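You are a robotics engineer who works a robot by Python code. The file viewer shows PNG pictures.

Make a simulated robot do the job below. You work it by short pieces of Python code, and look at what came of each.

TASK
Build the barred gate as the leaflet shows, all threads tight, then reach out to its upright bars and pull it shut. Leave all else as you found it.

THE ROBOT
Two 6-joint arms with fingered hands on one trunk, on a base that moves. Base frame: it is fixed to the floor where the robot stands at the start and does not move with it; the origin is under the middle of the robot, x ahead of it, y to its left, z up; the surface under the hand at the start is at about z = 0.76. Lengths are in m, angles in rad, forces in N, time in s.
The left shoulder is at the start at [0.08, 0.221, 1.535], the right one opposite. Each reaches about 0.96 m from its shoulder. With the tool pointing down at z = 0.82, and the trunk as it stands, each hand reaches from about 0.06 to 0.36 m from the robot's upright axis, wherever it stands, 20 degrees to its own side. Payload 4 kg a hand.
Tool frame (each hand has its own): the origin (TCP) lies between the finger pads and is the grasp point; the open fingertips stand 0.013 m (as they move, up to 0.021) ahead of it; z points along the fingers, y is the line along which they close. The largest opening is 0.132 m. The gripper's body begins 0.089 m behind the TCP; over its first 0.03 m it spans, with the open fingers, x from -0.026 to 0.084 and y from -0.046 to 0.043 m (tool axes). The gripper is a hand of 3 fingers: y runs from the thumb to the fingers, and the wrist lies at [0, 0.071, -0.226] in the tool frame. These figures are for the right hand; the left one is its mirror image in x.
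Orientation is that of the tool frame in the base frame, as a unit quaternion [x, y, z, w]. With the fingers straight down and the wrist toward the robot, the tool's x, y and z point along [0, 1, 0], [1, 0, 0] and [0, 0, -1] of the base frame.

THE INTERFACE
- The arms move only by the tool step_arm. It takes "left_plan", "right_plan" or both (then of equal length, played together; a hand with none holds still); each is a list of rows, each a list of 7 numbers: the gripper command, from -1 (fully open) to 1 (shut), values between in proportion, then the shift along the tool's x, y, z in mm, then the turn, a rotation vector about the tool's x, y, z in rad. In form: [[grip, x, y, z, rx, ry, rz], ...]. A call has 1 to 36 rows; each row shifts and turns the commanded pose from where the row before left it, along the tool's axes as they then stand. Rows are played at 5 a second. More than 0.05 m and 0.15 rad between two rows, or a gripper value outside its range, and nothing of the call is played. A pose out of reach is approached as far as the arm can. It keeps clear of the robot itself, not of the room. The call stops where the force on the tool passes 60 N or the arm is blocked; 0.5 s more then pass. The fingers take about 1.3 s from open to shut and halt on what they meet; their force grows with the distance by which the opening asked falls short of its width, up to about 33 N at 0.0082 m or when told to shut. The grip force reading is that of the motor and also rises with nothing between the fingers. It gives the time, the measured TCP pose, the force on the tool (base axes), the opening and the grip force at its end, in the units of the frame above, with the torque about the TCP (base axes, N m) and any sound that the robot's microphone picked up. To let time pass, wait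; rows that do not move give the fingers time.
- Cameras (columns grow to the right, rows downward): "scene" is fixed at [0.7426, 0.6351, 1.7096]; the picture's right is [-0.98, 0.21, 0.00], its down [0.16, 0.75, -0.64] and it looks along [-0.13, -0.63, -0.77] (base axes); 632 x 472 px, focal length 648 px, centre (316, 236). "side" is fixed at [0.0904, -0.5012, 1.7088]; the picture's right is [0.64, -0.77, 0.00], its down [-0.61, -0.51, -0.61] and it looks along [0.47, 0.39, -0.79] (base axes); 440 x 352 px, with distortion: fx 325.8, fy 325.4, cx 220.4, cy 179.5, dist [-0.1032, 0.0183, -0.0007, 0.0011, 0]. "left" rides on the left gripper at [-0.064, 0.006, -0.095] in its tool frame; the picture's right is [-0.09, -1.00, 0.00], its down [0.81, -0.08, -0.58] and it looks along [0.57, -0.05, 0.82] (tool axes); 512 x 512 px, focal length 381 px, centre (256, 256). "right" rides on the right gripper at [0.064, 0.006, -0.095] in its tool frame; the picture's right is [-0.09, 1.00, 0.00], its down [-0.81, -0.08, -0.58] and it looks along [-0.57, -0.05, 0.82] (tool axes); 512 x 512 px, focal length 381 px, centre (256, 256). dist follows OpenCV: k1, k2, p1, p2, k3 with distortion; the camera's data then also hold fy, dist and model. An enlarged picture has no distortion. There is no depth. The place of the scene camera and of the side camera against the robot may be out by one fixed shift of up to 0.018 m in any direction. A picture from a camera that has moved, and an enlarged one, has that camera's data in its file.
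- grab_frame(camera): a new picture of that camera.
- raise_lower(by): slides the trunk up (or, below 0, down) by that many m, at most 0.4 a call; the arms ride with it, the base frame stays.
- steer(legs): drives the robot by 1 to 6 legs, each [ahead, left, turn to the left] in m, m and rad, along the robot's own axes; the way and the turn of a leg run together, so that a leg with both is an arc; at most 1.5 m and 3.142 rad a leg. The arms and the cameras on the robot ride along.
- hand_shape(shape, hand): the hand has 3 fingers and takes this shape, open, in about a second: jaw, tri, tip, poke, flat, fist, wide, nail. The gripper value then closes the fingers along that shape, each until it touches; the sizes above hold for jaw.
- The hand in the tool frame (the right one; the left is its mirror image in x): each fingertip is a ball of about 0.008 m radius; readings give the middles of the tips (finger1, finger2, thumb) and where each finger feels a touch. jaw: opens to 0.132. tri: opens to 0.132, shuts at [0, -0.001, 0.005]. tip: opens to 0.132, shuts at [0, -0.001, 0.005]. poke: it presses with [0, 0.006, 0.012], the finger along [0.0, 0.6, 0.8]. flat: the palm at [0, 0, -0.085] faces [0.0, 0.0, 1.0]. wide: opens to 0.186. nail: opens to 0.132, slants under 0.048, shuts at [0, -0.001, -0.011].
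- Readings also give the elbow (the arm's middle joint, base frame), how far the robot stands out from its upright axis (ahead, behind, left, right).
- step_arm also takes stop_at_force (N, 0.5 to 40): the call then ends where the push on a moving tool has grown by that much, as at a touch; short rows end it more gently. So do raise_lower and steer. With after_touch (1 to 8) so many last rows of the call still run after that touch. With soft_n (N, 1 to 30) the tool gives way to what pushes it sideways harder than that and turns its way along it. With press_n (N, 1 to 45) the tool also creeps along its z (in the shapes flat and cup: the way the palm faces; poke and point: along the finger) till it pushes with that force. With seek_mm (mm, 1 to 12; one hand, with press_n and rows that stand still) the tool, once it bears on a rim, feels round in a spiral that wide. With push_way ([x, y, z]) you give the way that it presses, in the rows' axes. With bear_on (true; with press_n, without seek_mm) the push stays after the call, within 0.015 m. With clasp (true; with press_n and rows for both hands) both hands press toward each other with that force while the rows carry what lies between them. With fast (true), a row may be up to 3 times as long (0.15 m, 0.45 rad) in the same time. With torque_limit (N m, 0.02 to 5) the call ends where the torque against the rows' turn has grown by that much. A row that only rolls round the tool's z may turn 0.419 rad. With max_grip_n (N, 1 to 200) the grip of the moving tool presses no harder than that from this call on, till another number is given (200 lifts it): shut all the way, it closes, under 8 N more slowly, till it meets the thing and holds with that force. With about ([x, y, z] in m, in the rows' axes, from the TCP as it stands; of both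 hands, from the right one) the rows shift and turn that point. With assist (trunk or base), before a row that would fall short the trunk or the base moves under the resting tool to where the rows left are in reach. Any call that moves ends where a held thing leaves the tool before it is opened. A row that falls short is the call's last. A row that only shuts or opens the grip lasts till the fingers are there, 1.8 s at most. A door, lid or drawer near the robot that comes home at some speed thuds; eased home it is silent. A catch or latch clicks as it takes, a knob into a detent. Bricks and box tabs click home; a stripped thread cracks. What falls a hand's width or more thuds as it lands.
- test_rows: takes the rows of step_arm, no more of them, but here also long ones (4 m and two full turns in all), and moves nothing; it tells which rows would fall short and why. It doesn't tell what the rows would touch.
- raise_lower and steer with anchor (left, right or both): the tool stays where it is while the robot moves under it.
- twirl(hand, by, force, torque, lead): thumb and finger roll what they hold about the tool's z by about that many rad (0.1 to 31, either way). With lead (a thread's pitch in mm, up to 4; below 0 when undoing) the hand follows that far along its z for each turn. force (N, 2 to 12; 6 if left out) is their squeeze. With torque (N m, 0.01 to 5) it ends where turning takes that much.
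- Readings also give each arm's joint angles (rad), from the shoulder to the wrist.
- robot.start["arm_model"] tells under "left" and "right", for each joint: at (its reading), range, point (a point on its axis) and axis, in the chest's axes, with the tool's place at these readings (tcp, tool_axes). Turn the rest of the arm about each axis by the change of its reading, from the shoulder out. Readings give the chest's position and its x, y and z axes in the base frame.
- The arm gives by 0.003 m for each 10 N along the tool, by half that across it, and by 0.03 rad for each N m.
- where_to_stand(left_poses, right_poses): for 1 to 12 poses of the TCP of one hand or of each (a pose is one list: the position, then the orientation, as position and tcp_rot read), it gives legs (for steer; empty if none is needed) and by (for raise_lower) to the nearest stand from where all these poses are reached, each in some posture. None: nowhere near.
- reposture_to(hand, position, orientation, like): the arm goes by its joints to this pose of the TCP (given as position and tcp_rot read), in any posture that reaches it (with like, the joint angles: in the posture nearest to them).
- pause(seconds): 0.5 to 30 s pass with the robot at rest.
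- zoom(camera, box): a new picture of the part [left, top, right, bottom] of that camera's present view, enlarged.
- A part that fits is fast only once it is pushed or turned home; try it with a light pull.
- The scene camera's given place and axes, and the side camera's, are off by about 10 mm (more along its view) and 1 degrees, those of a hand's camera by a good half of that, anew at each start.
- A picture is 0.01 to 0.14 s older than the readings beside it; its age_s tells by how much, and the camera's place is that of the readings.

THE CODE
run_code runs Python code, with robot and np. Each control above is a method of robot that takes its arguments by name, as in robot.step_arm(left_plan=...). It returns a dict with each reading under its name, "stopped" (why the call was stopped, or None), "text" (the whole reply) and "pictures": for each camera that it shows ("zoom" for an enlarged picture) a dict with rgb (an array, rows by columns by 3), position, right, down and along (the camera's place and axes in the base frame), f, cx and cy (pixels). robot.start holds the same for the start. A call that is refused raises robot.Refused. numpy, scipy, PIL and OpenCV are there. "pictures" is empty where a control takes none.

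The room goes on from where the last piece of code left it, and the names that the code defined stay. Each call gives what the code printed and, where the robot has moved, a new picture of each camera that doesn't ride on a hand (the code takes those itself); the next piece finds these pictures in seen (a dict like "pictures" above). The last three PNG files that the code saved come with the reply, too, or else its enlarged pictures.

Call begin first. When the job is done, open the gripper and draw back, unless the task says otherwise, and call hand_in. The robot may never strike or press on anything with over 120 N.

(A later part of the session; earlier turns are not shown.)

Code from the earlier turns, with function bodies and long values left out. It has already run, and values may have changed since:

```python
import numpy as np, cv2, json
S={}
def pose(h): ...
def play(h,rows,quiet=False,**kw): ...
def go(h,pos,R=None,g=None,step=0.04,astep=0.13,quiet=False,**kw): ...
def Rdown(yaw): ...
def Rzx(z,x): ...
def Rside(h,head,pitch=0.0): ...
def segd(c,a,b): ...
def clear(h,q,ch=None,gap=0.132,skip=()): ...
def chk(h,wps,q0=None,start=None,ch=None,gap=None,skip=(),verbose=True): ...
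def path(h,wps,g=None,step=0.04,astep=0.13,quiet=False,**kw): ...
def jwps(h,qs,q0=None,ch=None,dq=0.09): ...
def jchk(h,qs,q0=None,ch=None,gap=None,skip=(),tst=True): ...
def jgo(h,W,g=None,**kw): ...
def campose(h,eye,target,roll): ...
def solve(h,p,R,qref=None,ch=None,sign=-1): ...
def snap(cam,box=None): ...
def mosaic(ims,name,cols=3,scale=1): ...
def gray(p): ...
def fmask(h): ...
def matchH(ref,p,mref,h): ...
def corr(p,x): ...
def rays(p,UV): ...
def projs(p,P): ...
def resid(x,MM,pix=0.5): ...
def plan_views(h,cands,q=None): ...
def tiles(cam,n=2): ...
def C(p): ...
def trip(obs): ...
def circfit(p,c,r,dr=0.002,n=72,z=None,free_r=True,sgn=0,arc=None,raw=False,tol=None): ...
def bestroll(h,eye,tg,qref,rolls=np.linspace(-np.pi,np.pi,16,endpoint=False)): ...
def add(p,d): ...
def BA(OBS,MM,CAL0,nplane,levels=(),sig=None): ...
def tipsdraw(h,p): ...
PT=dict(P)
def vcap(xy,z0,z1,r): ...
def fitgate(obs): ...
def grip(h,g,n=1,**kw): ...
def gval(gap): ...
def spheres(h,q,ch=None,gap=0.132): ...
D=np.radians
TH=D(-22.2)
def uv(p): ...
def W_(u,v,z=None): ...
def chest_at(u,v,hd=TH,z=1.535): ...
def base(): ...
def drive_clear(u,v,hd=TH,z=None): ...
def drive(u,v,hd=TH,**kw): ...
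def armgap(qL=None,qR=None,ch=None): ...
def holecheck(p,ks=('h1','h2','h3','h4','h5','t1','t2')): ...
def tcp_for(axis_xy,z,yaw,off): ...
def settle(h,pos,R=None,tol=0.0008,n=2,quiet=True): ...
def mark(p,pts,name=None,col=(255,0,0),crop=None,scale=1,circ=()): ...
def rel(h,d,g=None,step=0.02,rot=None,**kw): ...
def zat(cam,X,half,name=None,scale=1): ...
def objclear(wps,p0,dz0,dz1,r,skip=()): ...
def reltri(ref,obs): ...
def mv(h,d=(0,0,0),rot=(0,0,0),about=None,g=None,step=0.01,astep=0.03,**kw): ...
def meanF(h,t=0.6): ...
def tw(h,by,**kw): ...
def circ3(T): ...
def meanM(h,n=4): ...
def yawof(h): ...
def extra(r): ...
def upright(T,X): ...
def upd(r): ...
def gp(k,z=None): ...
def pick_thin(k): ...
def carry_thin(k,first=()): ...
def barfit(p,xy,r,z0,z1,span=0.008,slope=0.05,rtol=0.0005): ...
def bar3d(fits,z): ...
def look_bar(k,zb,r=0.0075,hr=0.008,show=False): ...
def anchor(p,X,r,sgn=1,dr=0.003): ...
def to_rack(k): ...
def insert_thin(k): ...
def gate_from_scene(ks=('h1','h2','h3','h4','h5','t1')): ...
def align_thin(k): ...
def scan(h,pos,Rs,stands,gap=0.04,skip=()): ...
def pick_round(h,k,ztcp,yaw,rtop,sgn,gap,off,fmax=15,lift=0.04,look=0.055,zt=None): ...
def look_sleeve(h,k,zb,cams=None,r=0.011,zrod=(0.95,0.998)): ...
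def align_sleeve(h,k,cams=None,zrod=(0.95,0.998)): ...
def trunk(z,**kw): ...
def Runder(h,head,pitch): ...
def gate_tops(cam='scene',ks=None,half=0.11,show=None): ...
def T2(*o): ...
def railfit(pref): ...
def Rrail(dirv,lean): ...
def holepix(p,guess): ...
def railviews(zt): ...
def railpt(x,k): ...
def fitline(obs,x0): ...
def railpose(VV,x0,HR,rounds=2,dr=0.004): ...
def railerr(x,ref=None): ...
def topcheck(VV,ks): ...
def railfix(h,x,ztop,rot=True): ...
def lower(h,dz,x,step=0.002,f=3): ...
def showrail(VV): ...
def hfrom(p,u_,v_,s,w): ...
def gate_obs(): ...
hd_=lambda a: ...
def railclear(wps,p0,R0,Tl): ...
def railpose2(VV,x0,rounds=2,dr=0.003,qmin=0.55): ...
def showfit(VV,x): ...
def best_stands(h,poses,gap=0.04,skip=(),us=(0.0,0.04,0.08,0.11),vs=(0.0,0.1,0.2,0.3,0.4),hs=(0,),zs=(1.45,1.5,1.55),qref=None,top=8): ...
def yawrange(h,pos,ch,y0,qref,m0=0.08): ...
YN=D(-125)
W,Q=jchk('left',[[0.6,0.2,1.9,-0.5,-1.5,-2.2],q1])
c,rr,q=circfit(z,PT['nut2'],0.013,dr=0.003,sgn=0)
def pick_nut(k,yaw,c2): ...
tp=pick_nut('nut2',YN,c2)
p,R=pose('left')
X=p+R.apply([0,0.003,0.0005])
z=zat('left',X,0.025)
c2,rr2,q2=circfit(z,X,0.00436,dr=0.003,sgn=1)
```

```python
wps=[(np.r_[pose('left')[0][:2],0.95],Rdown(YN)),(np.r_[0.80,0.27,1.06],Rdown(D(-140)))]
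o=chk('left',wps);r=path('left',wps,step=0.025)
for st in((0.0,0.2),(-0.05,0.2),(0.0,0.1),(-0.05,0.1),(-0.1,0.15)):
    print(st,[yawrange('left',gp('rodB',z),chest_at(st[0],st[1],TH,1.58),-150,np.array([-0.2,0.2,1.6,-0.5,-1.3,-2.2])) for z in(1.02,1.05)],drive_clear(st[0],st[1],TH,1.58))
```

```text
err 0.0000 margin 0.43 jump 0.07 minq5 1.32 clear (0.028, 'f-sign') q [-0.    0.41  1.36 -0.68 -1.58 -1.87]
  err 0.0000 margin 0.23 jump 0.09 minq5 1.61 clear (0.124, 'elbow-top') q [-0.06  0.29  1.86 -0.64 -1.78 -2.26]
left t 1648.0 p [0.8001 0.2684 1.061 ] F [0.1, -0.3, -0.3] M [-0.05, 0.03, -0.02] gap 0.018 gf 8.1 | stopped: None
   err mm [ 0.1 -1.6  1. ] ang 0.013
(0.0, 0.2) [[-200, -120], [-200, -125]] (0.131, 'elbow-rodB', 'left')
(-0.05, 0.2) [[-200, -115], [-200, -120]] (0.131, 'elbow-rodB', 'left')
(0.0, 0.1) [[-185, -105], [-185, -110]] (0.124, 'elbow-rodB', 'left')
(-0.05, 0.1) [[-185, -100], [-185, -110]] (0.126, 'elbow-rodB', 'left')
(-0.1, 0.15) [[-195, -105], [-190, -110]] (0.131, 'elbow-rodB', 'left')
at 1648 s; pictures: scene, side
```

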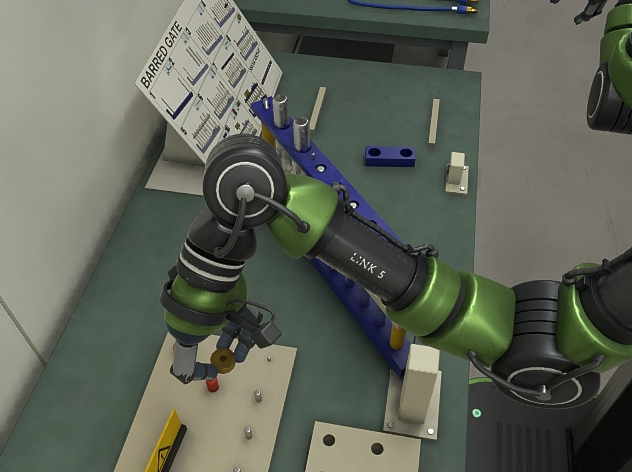

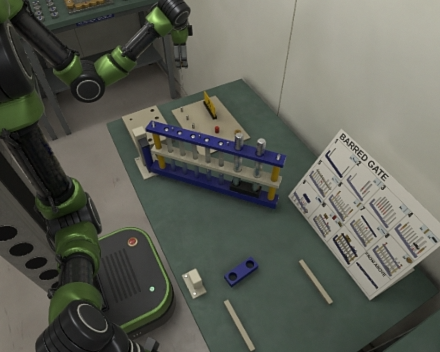

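```python
trunk(1.575);drive(-0.04,0.2)
YS=D(-135);NOFF=np.array([-0.001,0.002,0])
def nut_tcp(X,yaw):return np.array(X)-Rdown(yaw).apply(NOFF)
wps=[(nut_tcp(gp('rodB',1.10),YS),Rdown(YS)),(nut_tcp(gp('rodB',1.052),YS),Rdown(YS))]
o=chk('left',wps);assert max(x[0] for x in o)<0.001
r=path('left',wps,step=0.02);upd(robot.pause(seconds=0.5))
mosaic([zat(c,gp('rodB',1.03),0.045) for c in ('left','scene','side')],'a.png')
```

```text
chest [0.1867, 0.2429, 1.575] None
base [ 0.0391  0.2044 -0.391 ] [-0.041  0.204] stopped None
  err 0.0000 margin 0.13 jump 0.05 minq5 1.79 clear (0.062, 'th-rodB') q [-0.34  0.13  1.89 -0.73 -1.88 -1.91]
  err 0.0000 margin 0.16 jump 0.04 minq5 1.78 clear (0.018, 'th-rodB') q [-0.34  0.1   1.79 -0.71 -1.78 -1.82]
left t 1654.7 p [0.5478 0.1542 1.0514] F [-0.3, -1.0, -0.2] M [0.03, -0.03, -0.02] gap 0.0183 gf 8.4 | stopped: None
   err mm [ 2.3815  2.0236 -0.6   ] ang 0.0067
at 1655 s; pictures: scene, side, a.png
```

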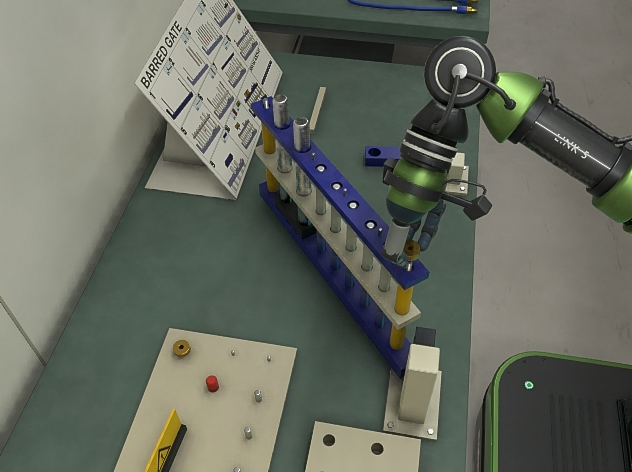

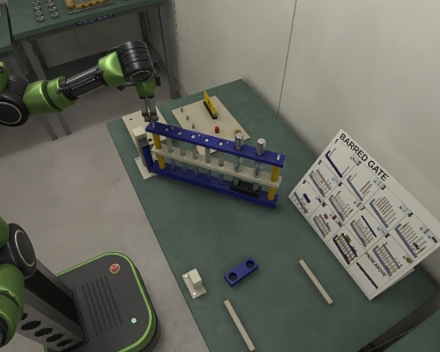

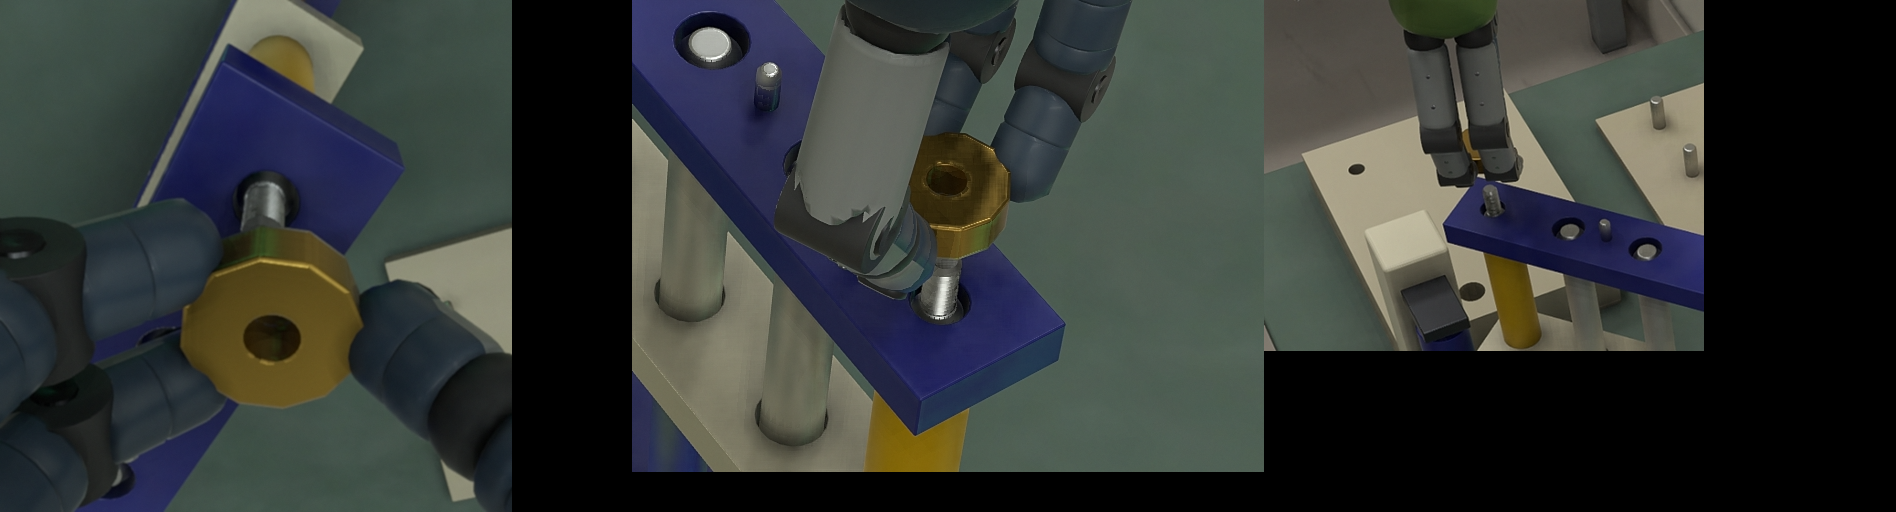

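```python
def look_nut(k,cams=('left','scene'),zr=(1.008,1.017),rodfix=None,show=True):
    p,R=pose('left');X=p+R.apply(NOFF);fits=[];ims=[];rods={}
    for cam in cams:
        z=zat(cam,gp(k,1.03),0.04)
        g=barfit(z,gp(k),0.004,*zr,span=0.003,slope=0.002,rtol=0.0003) if rodfix is None else dict(rodfix[cam])
        cand=[circfit(z,X,0.00436,dr=0.0035,sgn=sg) for sg in(1,0)];cand=[c for c in cand if abs(c[1]-0.00436)<0.0004] or cand
        c,rr,q=max(cand,key=lambda c:c[2])
        off=(c[:2]-gp(k))@g['n'];rods[cam]=g
        print('  ',cam,'nut %.2f d %.1f q %.2f | rod %.2f d %.1f snr %.1f'%(off*1000,rr*2000,q,g['off']*1000,g['r']*2000,g['snr']))
        fits.append((g['n'],off-g['off']))
        ims.append(mark(z,[np.r_[gp(k)+g['n']*(g['off']+s*g['r']),zz] for s in(-1,1) for zz in zr],circ=[(c,rr)]))
    o=np.linalg.lstsq(np.array([f[0] for f in fits]),np.array([f[1] for f in fits]),rcond=None)[0];print('  nut offset',o*1000)
    if show:mosaic(ims,'a.png')
    return o,rods
o,rods=look_nut('rodB')
```

```text
Traceback (most recent call last):
  File "code160", line 15, in <module>
    o,rods=look_nut('rodB')
           ~~~~~~~~^^^^^^^^
  File "code160", line 8, in look_nut
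    off=(c[:2]-gp(k))@g['n'];rods[cam]=g
         ~~~~~^~~~~~
ValueError: operands could not be broadcast together with shapes (2,) (3,)
at 1655 s; pictures: 1593_zoom.png
```

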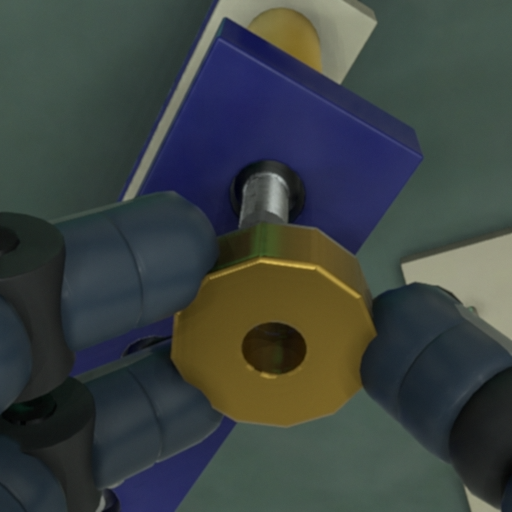

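```python
def look_nut(k,cams=('left','scene'),zr=(1.008,1.017),rodfix=None,show=True):
    p,R=pose('left');X=p+R.apply(NOFF);fits=[];ims=[];rods={};xy=gp(k)[:2]
    for cam in cams:
        z=zat(cam,gp(k,1.03),0.04)
        g=barfit(z,xy,0.004,*zr,span=0.003,slope=0.002,rtol=0.0003) if rodfix is None or cam not in rodfix else dict(rodfix[cam])
        cand=[circfit(z,X,0.00436,dr=0.0035,sgn=sg) for sg in(1,0)];cand=[c for c in cand if abs(c[1]-0.00436)<0.0004] or cand
        c,rr,q=max(cand,key=lambda c:c[2])
        off=(c[:2]-xy)@g['n'];rods[cam]=g
        print('  ',cam,'nut %.2f d %.1f q %.2f | rod %.2f d %.1f snr %.1f'%(off*1000,rr*2000,q,g['off']*1000,g['r']*2000,g['snr']))
        fits.append((g['n'],off-g['off']))
        ims.append(mark(z,[np.r_[xy+g['n']*(g['off']+s*g['r']),zz] for s in(-1,1) for zz in zr],circ=[(c,rr)]))
    o=np.linalg.lstsq(np.array([f[0] for f in fits]),np.array([f[1] for f in fits]),rcond=None)[0];print('  nut offset',o*1000)
    if show:mosaic(ims,'a.png',2)
    return o,rods
o,rods=look_nut('rodB')
```

```text
left nut 3.65 d 8.6 q 1.00 | rod 0.80 d 8.2 snr 6.0
   scene nut 2.08 d 8.5 q 0.88 | rod -0.00 d 8.0 snr 3.8
  nut offset [2.7848 1.1907]
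at 1655 s; pictures: a.png
```

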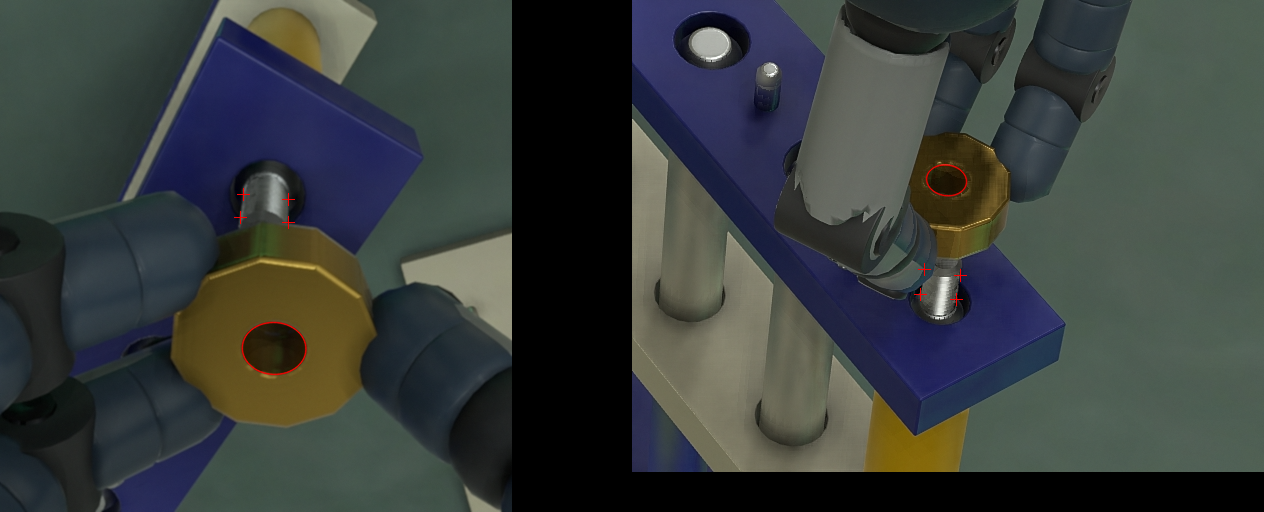

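```python
def fix_nut(k,z,o,rods,yaw,n=4,tol=0.0005,**kw):
    for i in range(n):
        p,R=pose('left');rv=(Rdown(yaw)*R.inv()).as_rotvec();rv[2]=0
        if np.linalg.norm(rv)<0.008:rv*=0
        mv('left',np.r_[-o*(1 if i==0 else 0.8),z-p[2] if abs(z-p[2])>0.0015 else 0],rv,step=0.004,quiet=True);upd(robot.pause(seconds=0.5))
        o,_=look_nut(k,rodfix=rods,**kw)
        if np.linalg.norm(o)<tol:break
    print(pose('left')[0]);return o
o=fix_nut('rodB',1.044,o,rods,YS)
```

```text
left nut 0.01 d 8.6 q 1.00 | rod 0.80 d 8.2 snr 6.0
   scene nut -0.08 d 8.5 q 0.97 | rod -0.00 d 8.0 snr 3.8
  nut offset [-0.3994 -0.7272]
   left nut 0.90 d 8.6 q 1.00 | rod 0.80 d 8.2 snr 6.0
   scene nut -0.35 d 8.5 q 0.82 | rod -0.00 d 8.0 snr 3.8
  nut offset [-0.2147  0.3732]
[0.5456 0.1528 1.0422]
at 1657 s; pictures: scene, side, a.png
```

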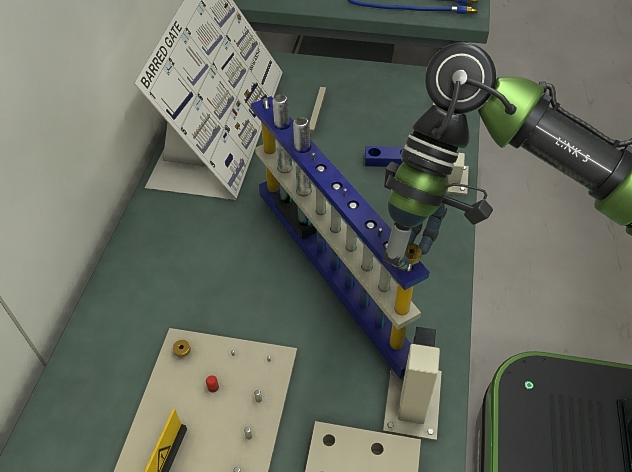

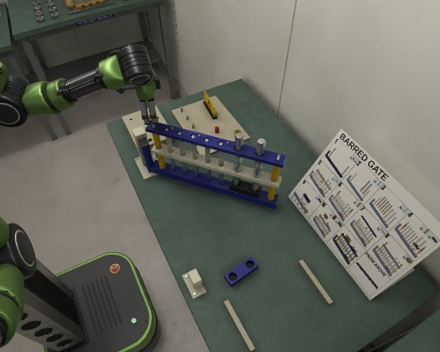

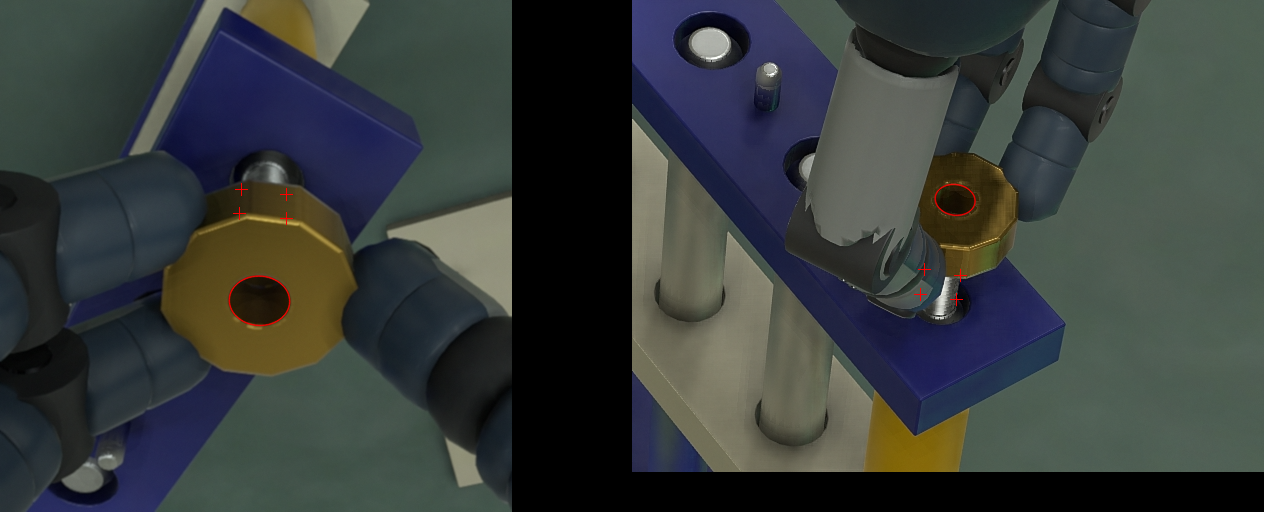

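```python
r=mv('left',[0,0,-0.014],step=0.001,stop_at_force=2);print(meanF('left'),S['left_touch'])
o,_=look_nut('rodB',rodfix=rods);print(pose('left')[0])
```

```text
left t 1660.6 p [0.5459 0.1523 1.0302] F [-0.1, 0.9, -1.4] M [0.0, 0.01, 0.01] gap 0.0178 gf 8.3 | stopped: None
[-0.93  0.71 -0.29] [[-0.0082, 0.0138, 0.0043], [0.0073, 0.0132, 0.0048], [-0.0003, -0.009, 0.0037]]
   left nut 0.93 d 8.7 q 1.00 | rod 0.80 d 8.2 snr 6.0
   scene nut 0.35 d 8.4 q 0.74 | rod -0.00 d 8.0 snr 3.8
  nut offset [ 0.3221 -0.1463]
[0.5459 0.1523 1.0302]
at 1661 s; pictures: scene, side, a.png
```

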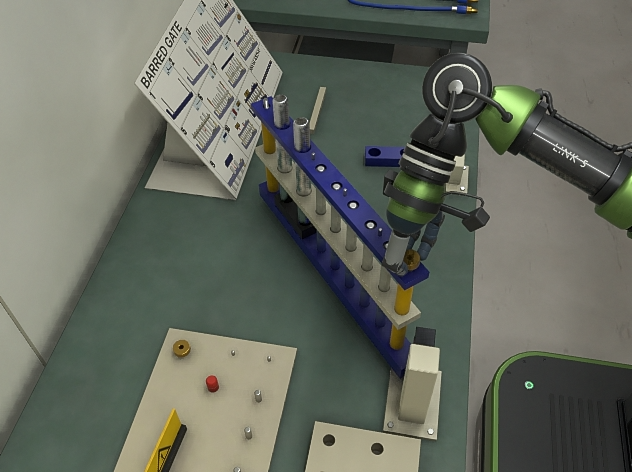

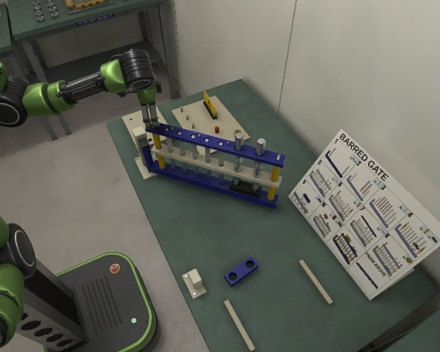

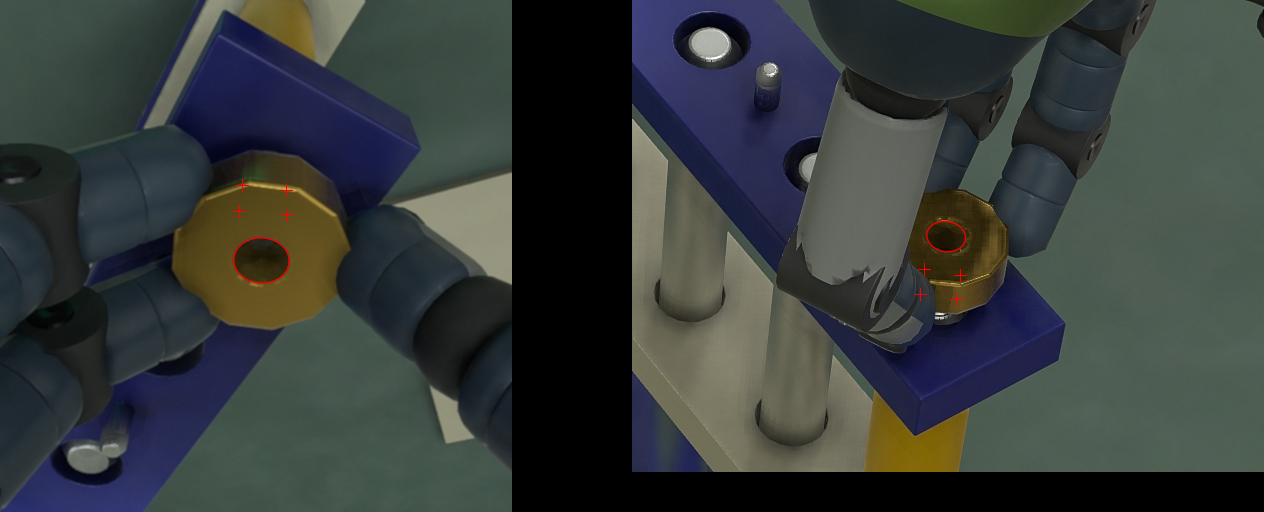

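```python
r=mv('left',[0,0,-0.005],step=0.0007,stop_at_force=2);print(meanF('left'),S['left_touch'])
o,_=look_nut('rodB',rodfix=rods);print(pose('left')[0])
```

```text
left t 1663.0 p [0.5454 0.1534 1.0288] F [-0.4, -0.6, -0.6] M [0.0, 0.03, 0.0] gap 0.0176 gf 9.7 | stopped: stopped in row 6 (left hand): the force on the tool changed by as much as was asked; the commanded pose now lies on the row's line, as far along as the tool got
[-0.25 -0.2   0.04] [[-0.0083, 0.0153, 0.0057], [0.0071, 0.0127, 0.0057], [0.0003, -0.0094, 0.0041]]
   left nut 1.83 d 8.7 q 1.00 | rod 0.80 d 8.2 snr 6.0
   scene nut -0.09 d 8.5 q 0.82 | rod -0.00 d 8.0 snr 3.8
  nut offset [0.3816 1.1054]
[0.5455 0.1534 1.0289]
at 1664 s; pictures: scene, side, a.png
```

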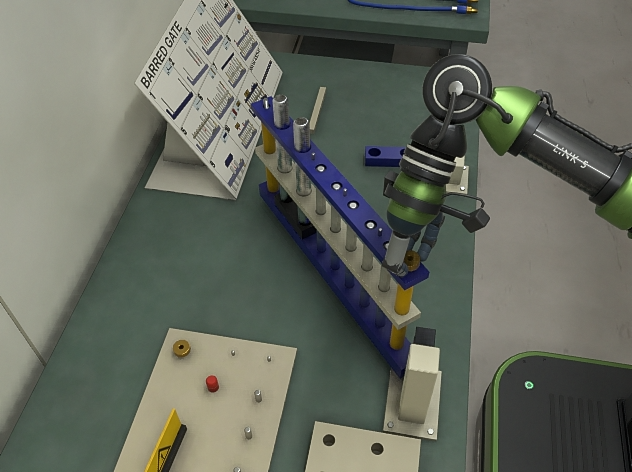

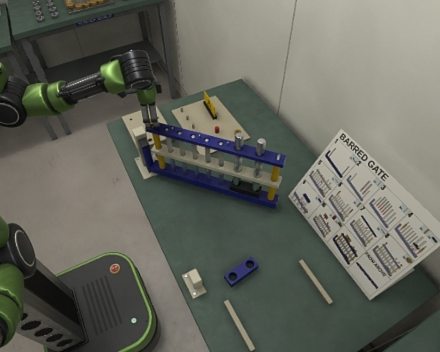

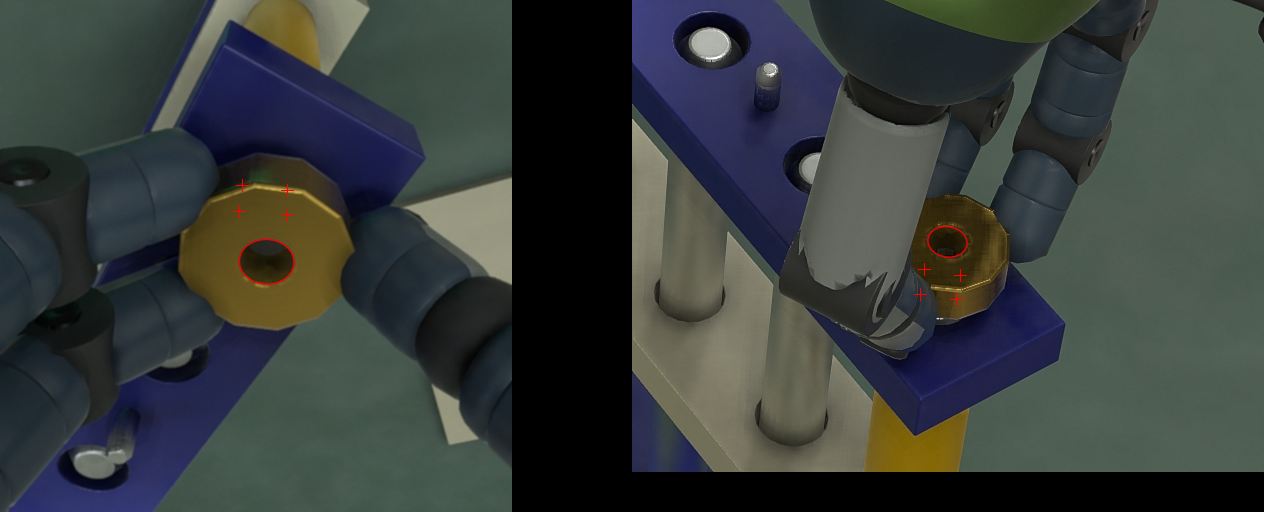

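```python
AB=[-0.0007,0.0025,0.0]
def turn(h,ang,g,dz=0.0,ast=0.14,about=None,**kw):
    n=max(1,int(np.ceil(abs(ang)/ast)))
    return play(h,[[g,0,0,dz*1000/n,0,0,ang/n]]*n,quiet=True,about=AB if about is None else about,**kw)
def st(tag=''):
    p,R=pose('left');print(tag,'yaw %.1f'%np.degrees(yawof('left')),'axis',np.round(p+R.apply(AB),4),'F',S['left_force'],'M',S['left_moment'],'gap',S['left_finger_gap'],'gf',S['left_grasp_force'],S['stopped'] and S['stopped'][:70])
mv('left',[0,-0.0006,-0.001],quiet=True);st('press')
r=turn('left',D(55),1,dz=0.0004,ast=0.1,torque_limit=0.25);st('turn');print(meanM('left',2),S['left_touch'])
mosaic([zat(c,gp('rodB',1.025),0.04) for c in ('left','scene','side')],'a.png')
```

```text
press yaw -7751.2 axis [0.5432 0.1521 1.0289] F [-0.5, 0.3, 0.7] M [0.05, 0.03, 0.01] gap 0.0169 gf 8.8 None
turn yaw 9750.8 axis [0.5428 0.1501 1.0278] F [-2.7, -1.9, 1.1] M [0.05, 0.03, 0.05] gap 0.0181 gf 11.2 None
(array([0.   , 0.02 , 0.025]), array([-1.765, -0.705,  1.35 ])) [[-0.0085, 0.0151, 0.0048], [0.0072, 0.0133, 0.0051], [0.0004, -0.0096, 0.004]]
at 1667 s; pictures: scene, side, a.png
```

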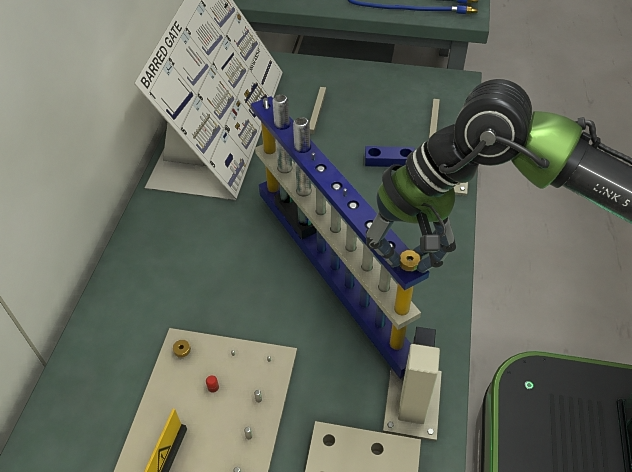

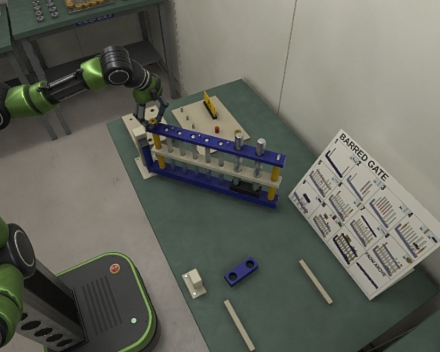

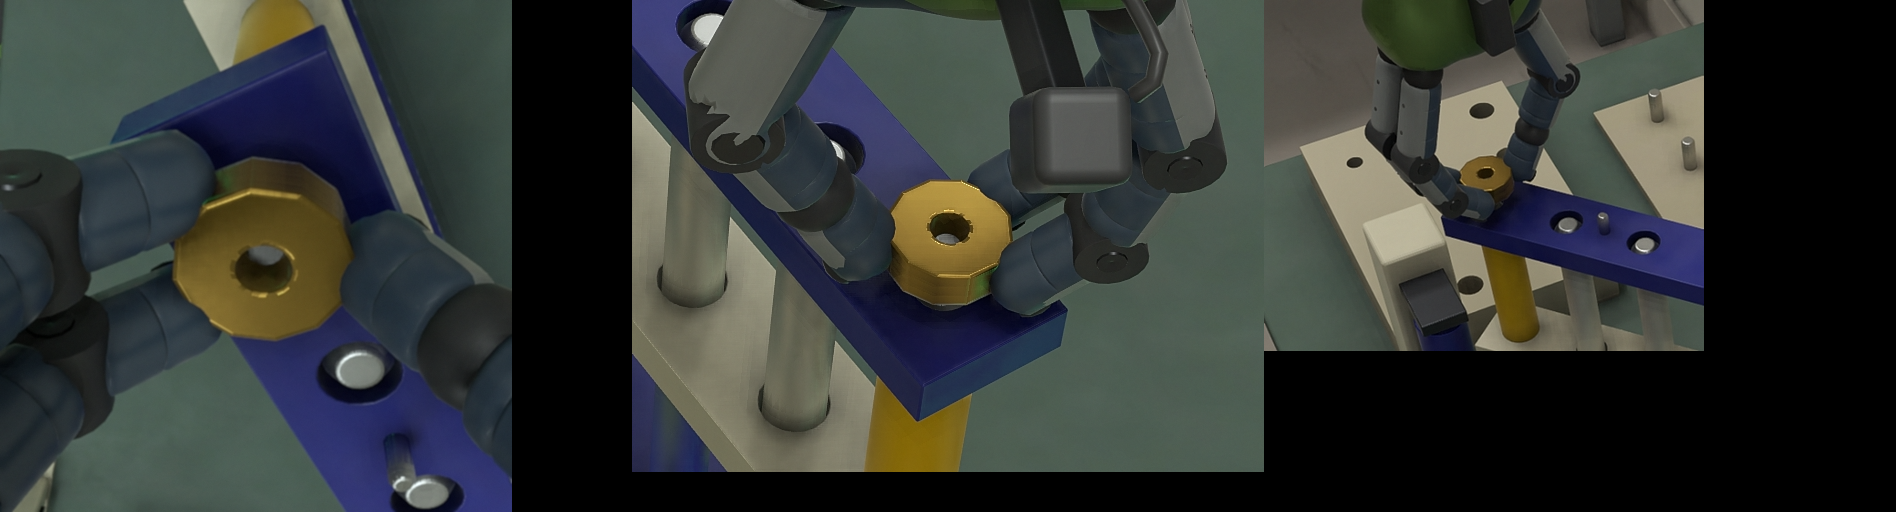

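```python
def st(tag=''):
    p,R=pose('left');print(tag,'yaw %.1f'%yawof('left'),'axis',np.round(p+R.apply(AB),4),'F',S['left_force'],'M',S['left_moment'],'gap',S['left_finger_gap'],'gf',S['left_grasp_force'],(S['stopped'] or '')[:90])
GOP=gval(0.031)
grip('left',GOP,n=2,quiet=True);st('open')
mv('left',[-0.0005,0,0],quiet=True)
turn('left',-D(70),GOP);st('back')
a=[zat(c,gp('rodB',1.025),0.04) for c in ('left','scene','side')]
for i in range(3):
    grip('left',1,n=2,quiet=True,max_grip_n=12);st(' shut')
    r=turn('left',D(70),1,dz=0.00025,torque_limit=0.25);st(' turn')
    grip('left',GOP,n=1,quiet=True)
    if r['stopped']:break
    turn('left',-D(70),GOP)
mosaic(a+[zat(c,gp('rodB',1.025),0.04) for c in ('left','scene','side')],'a.png');gate_tops();
```

```text
open yaw 170.2 axis [0.5452 0.15   1.0269] F [0.6, 0.0, 0.3] M [0.03, 0.02, -0.01] gap 0.031 gf 0.1 
back yaw -119.9 axis [0.5427 0.1501 1.028 ] F [0.3, 0.7, 0.2] M [-0.02, 0.01, 0.0] gap 0.0309 gf 0.0 
 shut yaw -119.9 axis [0.543  0.1505 1.0276] F [1.2, 1.3, -0.1] M [0.04, 0.03, -0.03] gap 0.0182 gf 8.7 
 turn yaw 169.9 axis [0.5432 0.1494 1.0276] F [-3.5, -2.2, -0.2] M [0.0, 0.06, 0.06] gap 0.0179 gf 12.2 
 shut yaw -119.9 axis [0.5417 0.1502 1.0266] F [-0.4, 0.7, 0.6] M [0.01, 0.02, 0.03] gap 0.0196 gf 8.7 
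 turn yaw 169.9 axis [0.543  0.1501 1.0267] F [-0.8, -0.6, -0.3] M [0.0, 0.01, 0.06] gap 0.0193 gf 8.7 
 shut yaw -120.0 axis [0.5435 0.151  1.028 ] F [0.6, -1.0, 0.3] M [0.0, 0.01, 0.0] gap 0.0216 gf 8.6 
 turn yaw 169.8 axis [0.5407 0.15   1.0269] F [-2.1, 0.9, 0.5] M [-0.04, 0.02, 0.07] gap 0.0208 gf 12.1 
gate [0.5434 0.1513] -70.28216070455488 n 5 res [-0.1  0.2 -0.   0.1 -0.   0.   0.  -0.1  0.1 -0.2]
at 1693 s; pictures: scene, side, a.png
```

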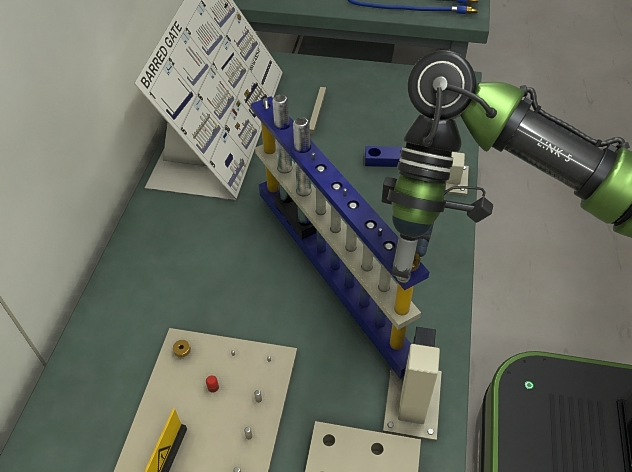

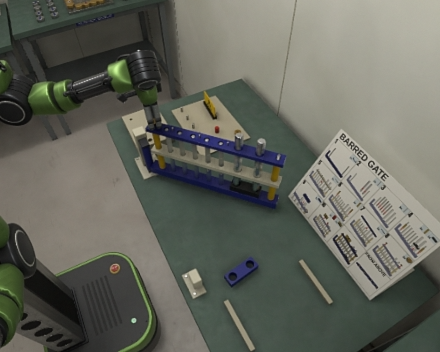

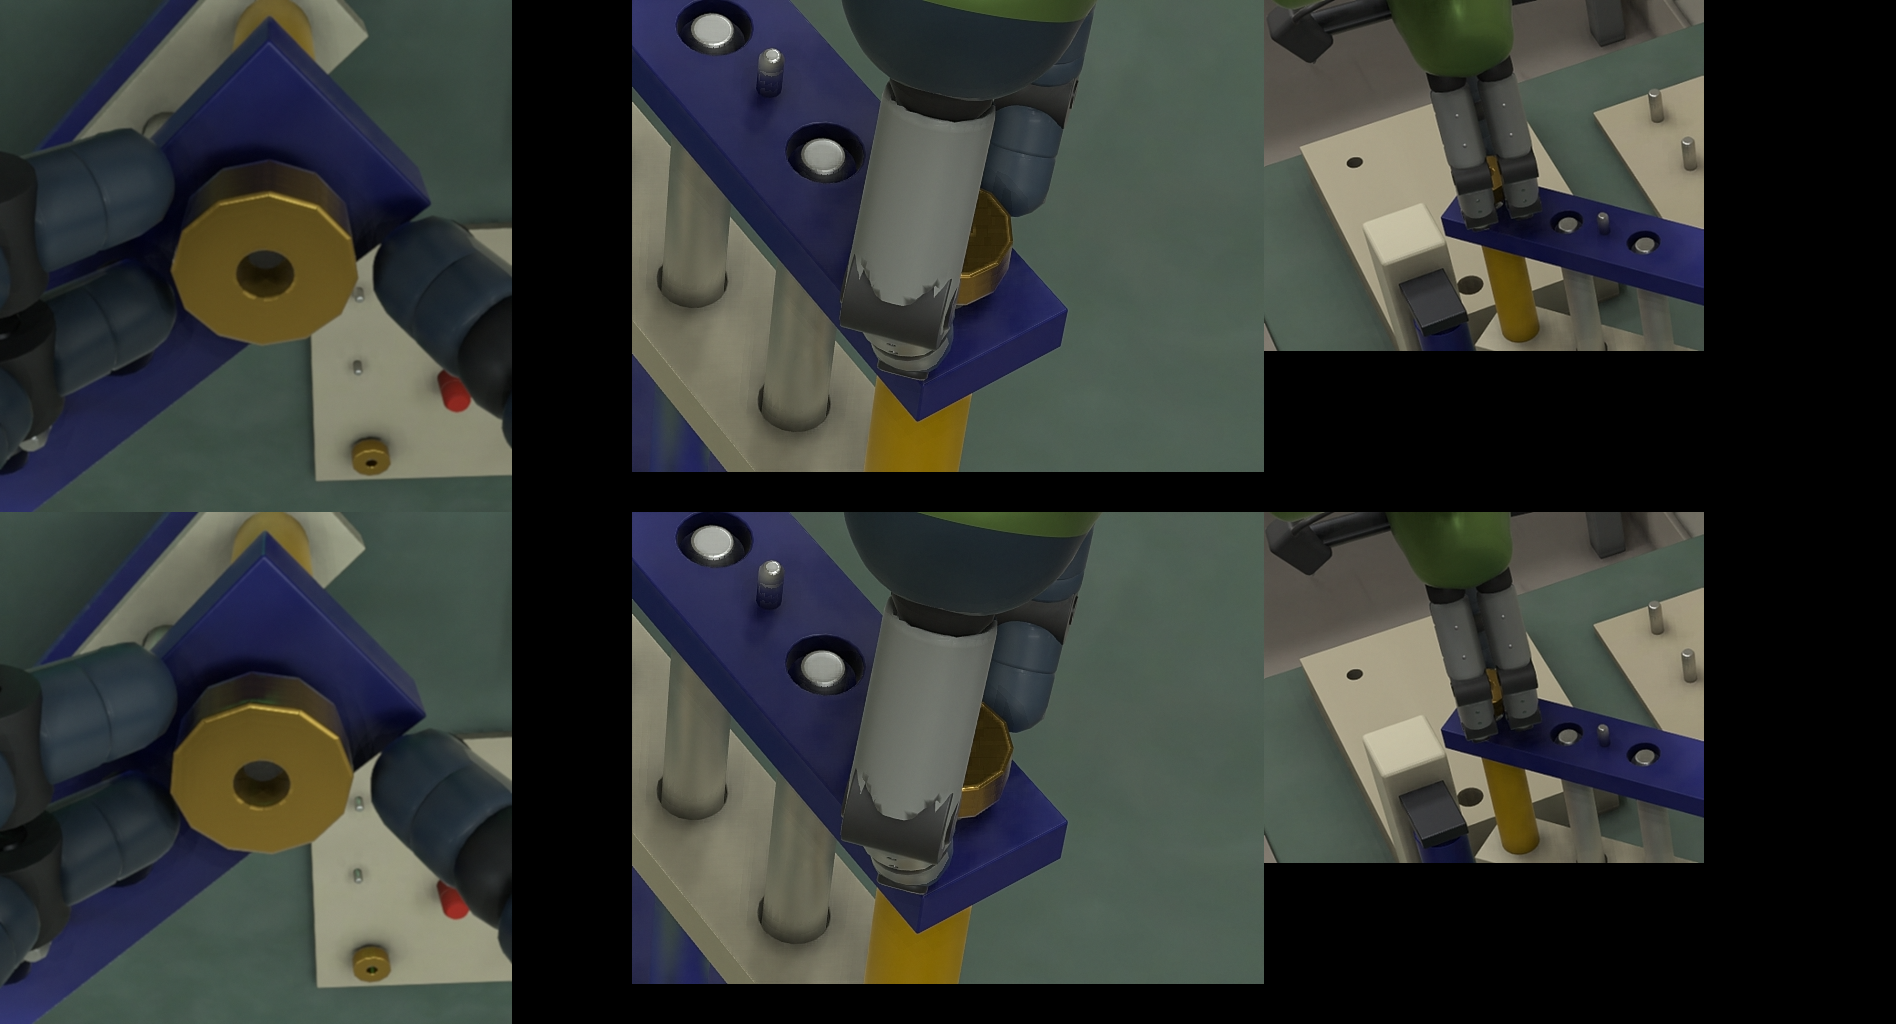

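```python
def nutz(k,z0,cam='scene',xy=None):
    xy=gp(k)[:2] if xy is None else xy
    z=zat(cam,np.r_[xy,1.025],0.04);X=np.r_[xy,z0]
    cand=[circfit(z,X,0.00436,dr=0.003,sgn=sg) for sg in(1,0)];cand=[c for c in cand if abs(c[1]-0.00436)<0.0004] or cand
    c,rr,q=max(cand,key=lambda c:c[2]);e=C(z)['position'];d=c-e;t=((xy-e[:2])@d[:2])/(d[:2]@d[:2]);return round(float(e[2]+t*d[2]),4),round(q,2),z
GOP=gval(0.034);NZ=1.028
def strokes(k,n,ang,dz,lim=0.25,fmax=12):
    global NZ
    for i in range(n):
        grip('left',1,n=2,quiet=True,max_grip_n=fmax)
        r=turn('left',ang,1,dz=dz,torque_limit=lim);st(' turn');stop=r['stopped']
        if stop:return True
        nz,q,z=nutz(k,NZ);print('    nut top',nz,q)
        if q>0.6:NZ=nz
        grip('left',GOP,n=1,quiet=True)
        turn('left',-ang,GOP)
    return False
grip('left',GOP,n=1,quiet=True)
done=strokes('rodB',7,D(70),0.00025)
mosaic([zat(c,gp('rodB',1.025),0.04) for c in ('left','scene','side')],'a.png')
```

```text
turn yaw 170.2 axis [0.5432 0.1488 1.0266] F [-1.9, 0.5, 0.2] M [0.03, 0.02, 0.04] gap 0.0168 gf 11.7 
    nut top 1.0269 0.68
 turn yaw 170.0 axis [0.5428 0.1499 1.027 ] F [-2.9, -3.2, 0.7] M [0.02, 0.04, 0.03] gap 0.0188 gf 11.8 
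    nut top 1.0263 0.68
 turn yaw 170.0 axis [0.5421 0.1496 1.0259] F [-1.5, -0.5, 0.2] M [-0.01, 0.05, 0.08] gap 0.0197 gf 11.6 
    nut top 1.0264 0.75
 turn yaw 170.2 axis [0.5407 0.1498 1.0273] F [-2.5, -0.9, -0.6] M [-0.03, 0.05, 0.04] gap 0.0207 gf 11.3 
    nut top 1.0262 0.75
 turn yaw 170.0 axis [0.5439 0.1508 1.0273] F [-3.9, 0.0, 0.2] M [-0.02, 0.06, 0.03] gap 0.0181 gf 11.6 
    nut top 1.0259 0.78
 turn yaw 170.2 axis [0.5427 0.1498 1.0274] F [-3.3, -3.2, -0.3] M [-0.03, 0.05, 0.08] gap 0.0193 gf 11.8 
    nut top 1.0257 0.68
 turn yaw 170.0 axis [0.5418 0.1496 1.0267] F [-2.9, -0.3, 0.9] M [0.04, 0.05, 0.0] gap 0.0199 gf 12.4 
    nut top 1.0255 0.83
at 1745 s; pictures: scene, side, a.png
```

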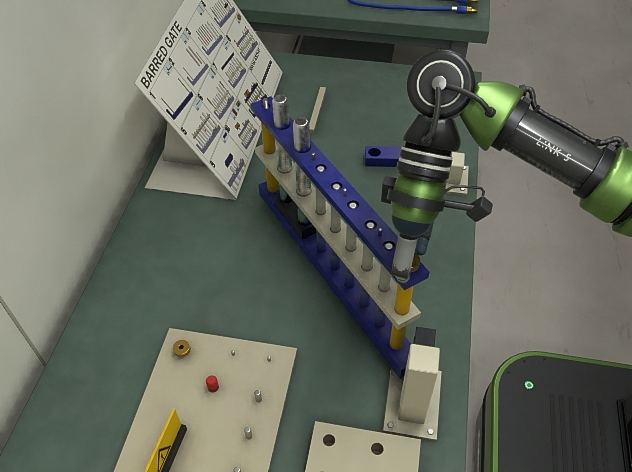

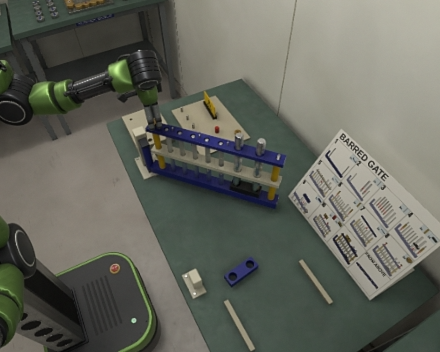

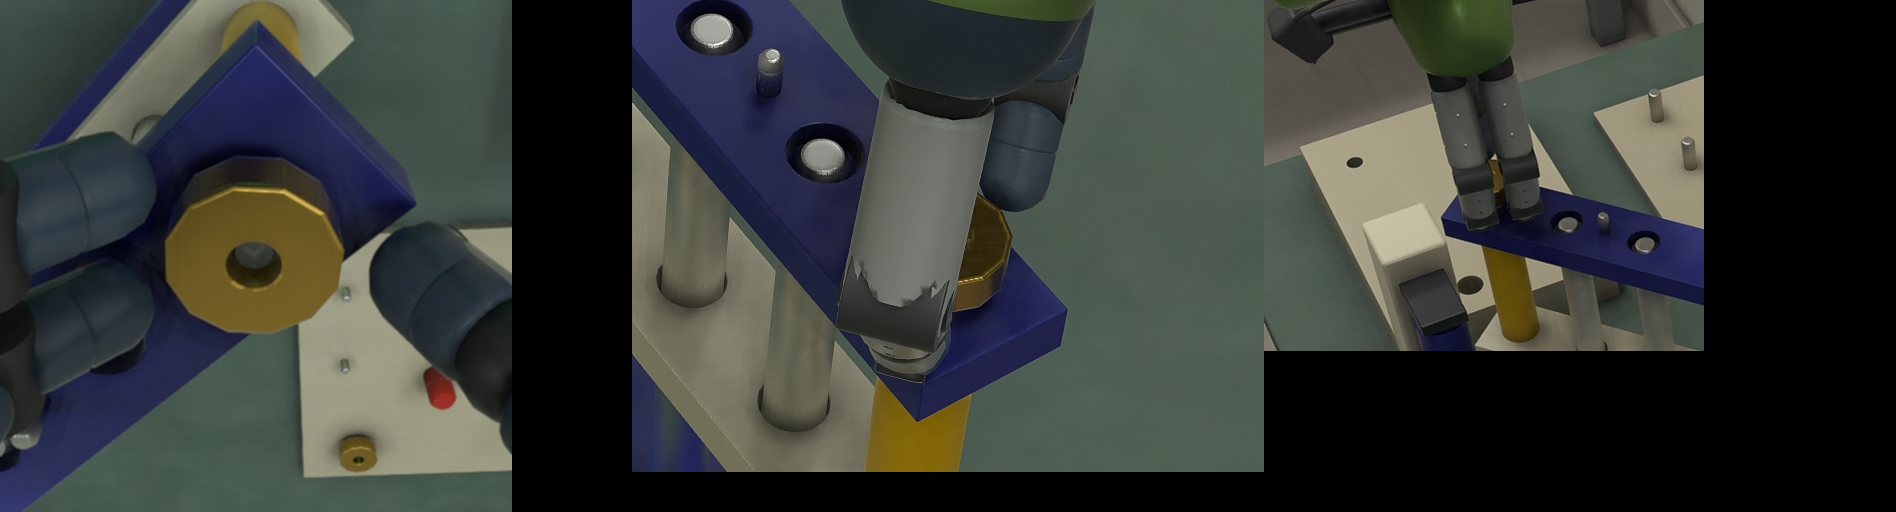

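```python
def strokes(k,n,ang,AXY,lim=0.2,fmax=12,zmin=1.0237,cam='scene'):
    global NZ
    for i in range(n):
        p,R=pose('left');e=np.r_[AXY,max(NZ+0.001,zmin)]-(p+R.apply(AB))
        if np.linalg.norm(e)>0.0009:mv('left',e*0.8,quiet=True)
        grip('left',1,n=2,quiet=True,max_grip_n=fmax)
        r=turn('left',ang,1,dz=0.00025,torque_limit=lim);st(' turn');stop=r['stopped']
        if stop:return True
        nz,q,z=nutz(k,NZ,cam);print('    nut top',nz,q)
        if q>0.6 and abs(nz-NZ)<0.0015:NZ=nz
        else:NZ-=0.00125*ang/6.283
        grip('left',GOP,n=1,quiet=True)
        turn('left',-ang,GOP)
    return False
done=strokes('rodB',12,D(70),(0.5422,0.1505))
mosaic([zat(c,gp('rodB',1.025),0.04) for c in ('left','scene','side')],'a.png')
```

```text
turn yaw 169.9 axis [0.5412 0.1497 1.0277] F [-3.8, 0.0, 0.4] M [0.0, 0.05, 0.0] gap 0.0208 gf 11.9 
    nut top 1.0253 0.78
 turn yaw 170.0 axis [0.5413 0.151  1.0254] F [-3.0, 3.8, 0.2] M [0.03, 0.03, 0.03] gap 0.0174 gf 11.9 
    nut top 1.025 0.79
 turn yaw 169.9 axis [0.5424 0.1509 1.0249] F [-0.2, -2.0, -0.2] M [-0.01, 0.04, 0.03] gap 0.021 gf 11.8 
    nut top 1.0248 0.82
 turn yaw 170.0 axis [0.5424 0.1506 1.0242] F [-3.2, 1.0, 0.4] M [-0.01, 0.03, 0.04] gap 0.0193 gf 11.9 
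    nut top 1.0245 0.78
 turn yaw 170.2 axis [0.5419 0.1495 1.0246] F [0.1, 0.3, 0.0] M [0.02, 0.05, 0.02] gap 0.0192 gf 12.1 
    nut top 1.0238 0.75
 turn yaw 170.2 axis [0.5421 0.1498 1.024 ] F [-0.5, -2.0, -0.4] M [0.0, 0.04, 0.07] gap 0.0192 gf 12.0 
    nut top 1.0237 0.74
 turn yaw 170.2 axis [0.5433 0.1499 1.0242] F [-0.8, -1.5, 0.3] M [0.02, 0.04, 0.02] gap 0.0178 gf 8.3 
    nut top 1.0235 0.72
 turn yaw 170.0 axis [0.5427 0.1504 1.0238] F [-2.1, 1.3, -0.1] M [-0.01, 0.02, 0.02] gap 0.0193 gf 11.7 
    nut top 1.0233 0.79
 turn yaw 170.2 axis [0.5418 0.1495 1.0227] F [-3.7, 0.6, -0.5] M [0.02, 0.03, 0.06] gap 0.0181 gf 11.7 
    nut top 1.0232 0.81
 turn yaw 170.0 axis [0.5424 0.1504 1.0233] F [0.9, 1.8, 0.1] M [0.04, 0.01, 0.03] gap 0.0191 gf 12.3 
    nut top 1.023 0.72
 turn yaw -166.2 axis [0.5433 0.1483 1.0246] F [-1.5, -2.0, -0.3] M [0.01, 0.0, -0.02] gap 0.0194 gf 12.1 stopped in row 7 (left hand): the torque grew by the amount asked; the commanded pose is n
at 1829 s; pictures: scene, side, a.png
```

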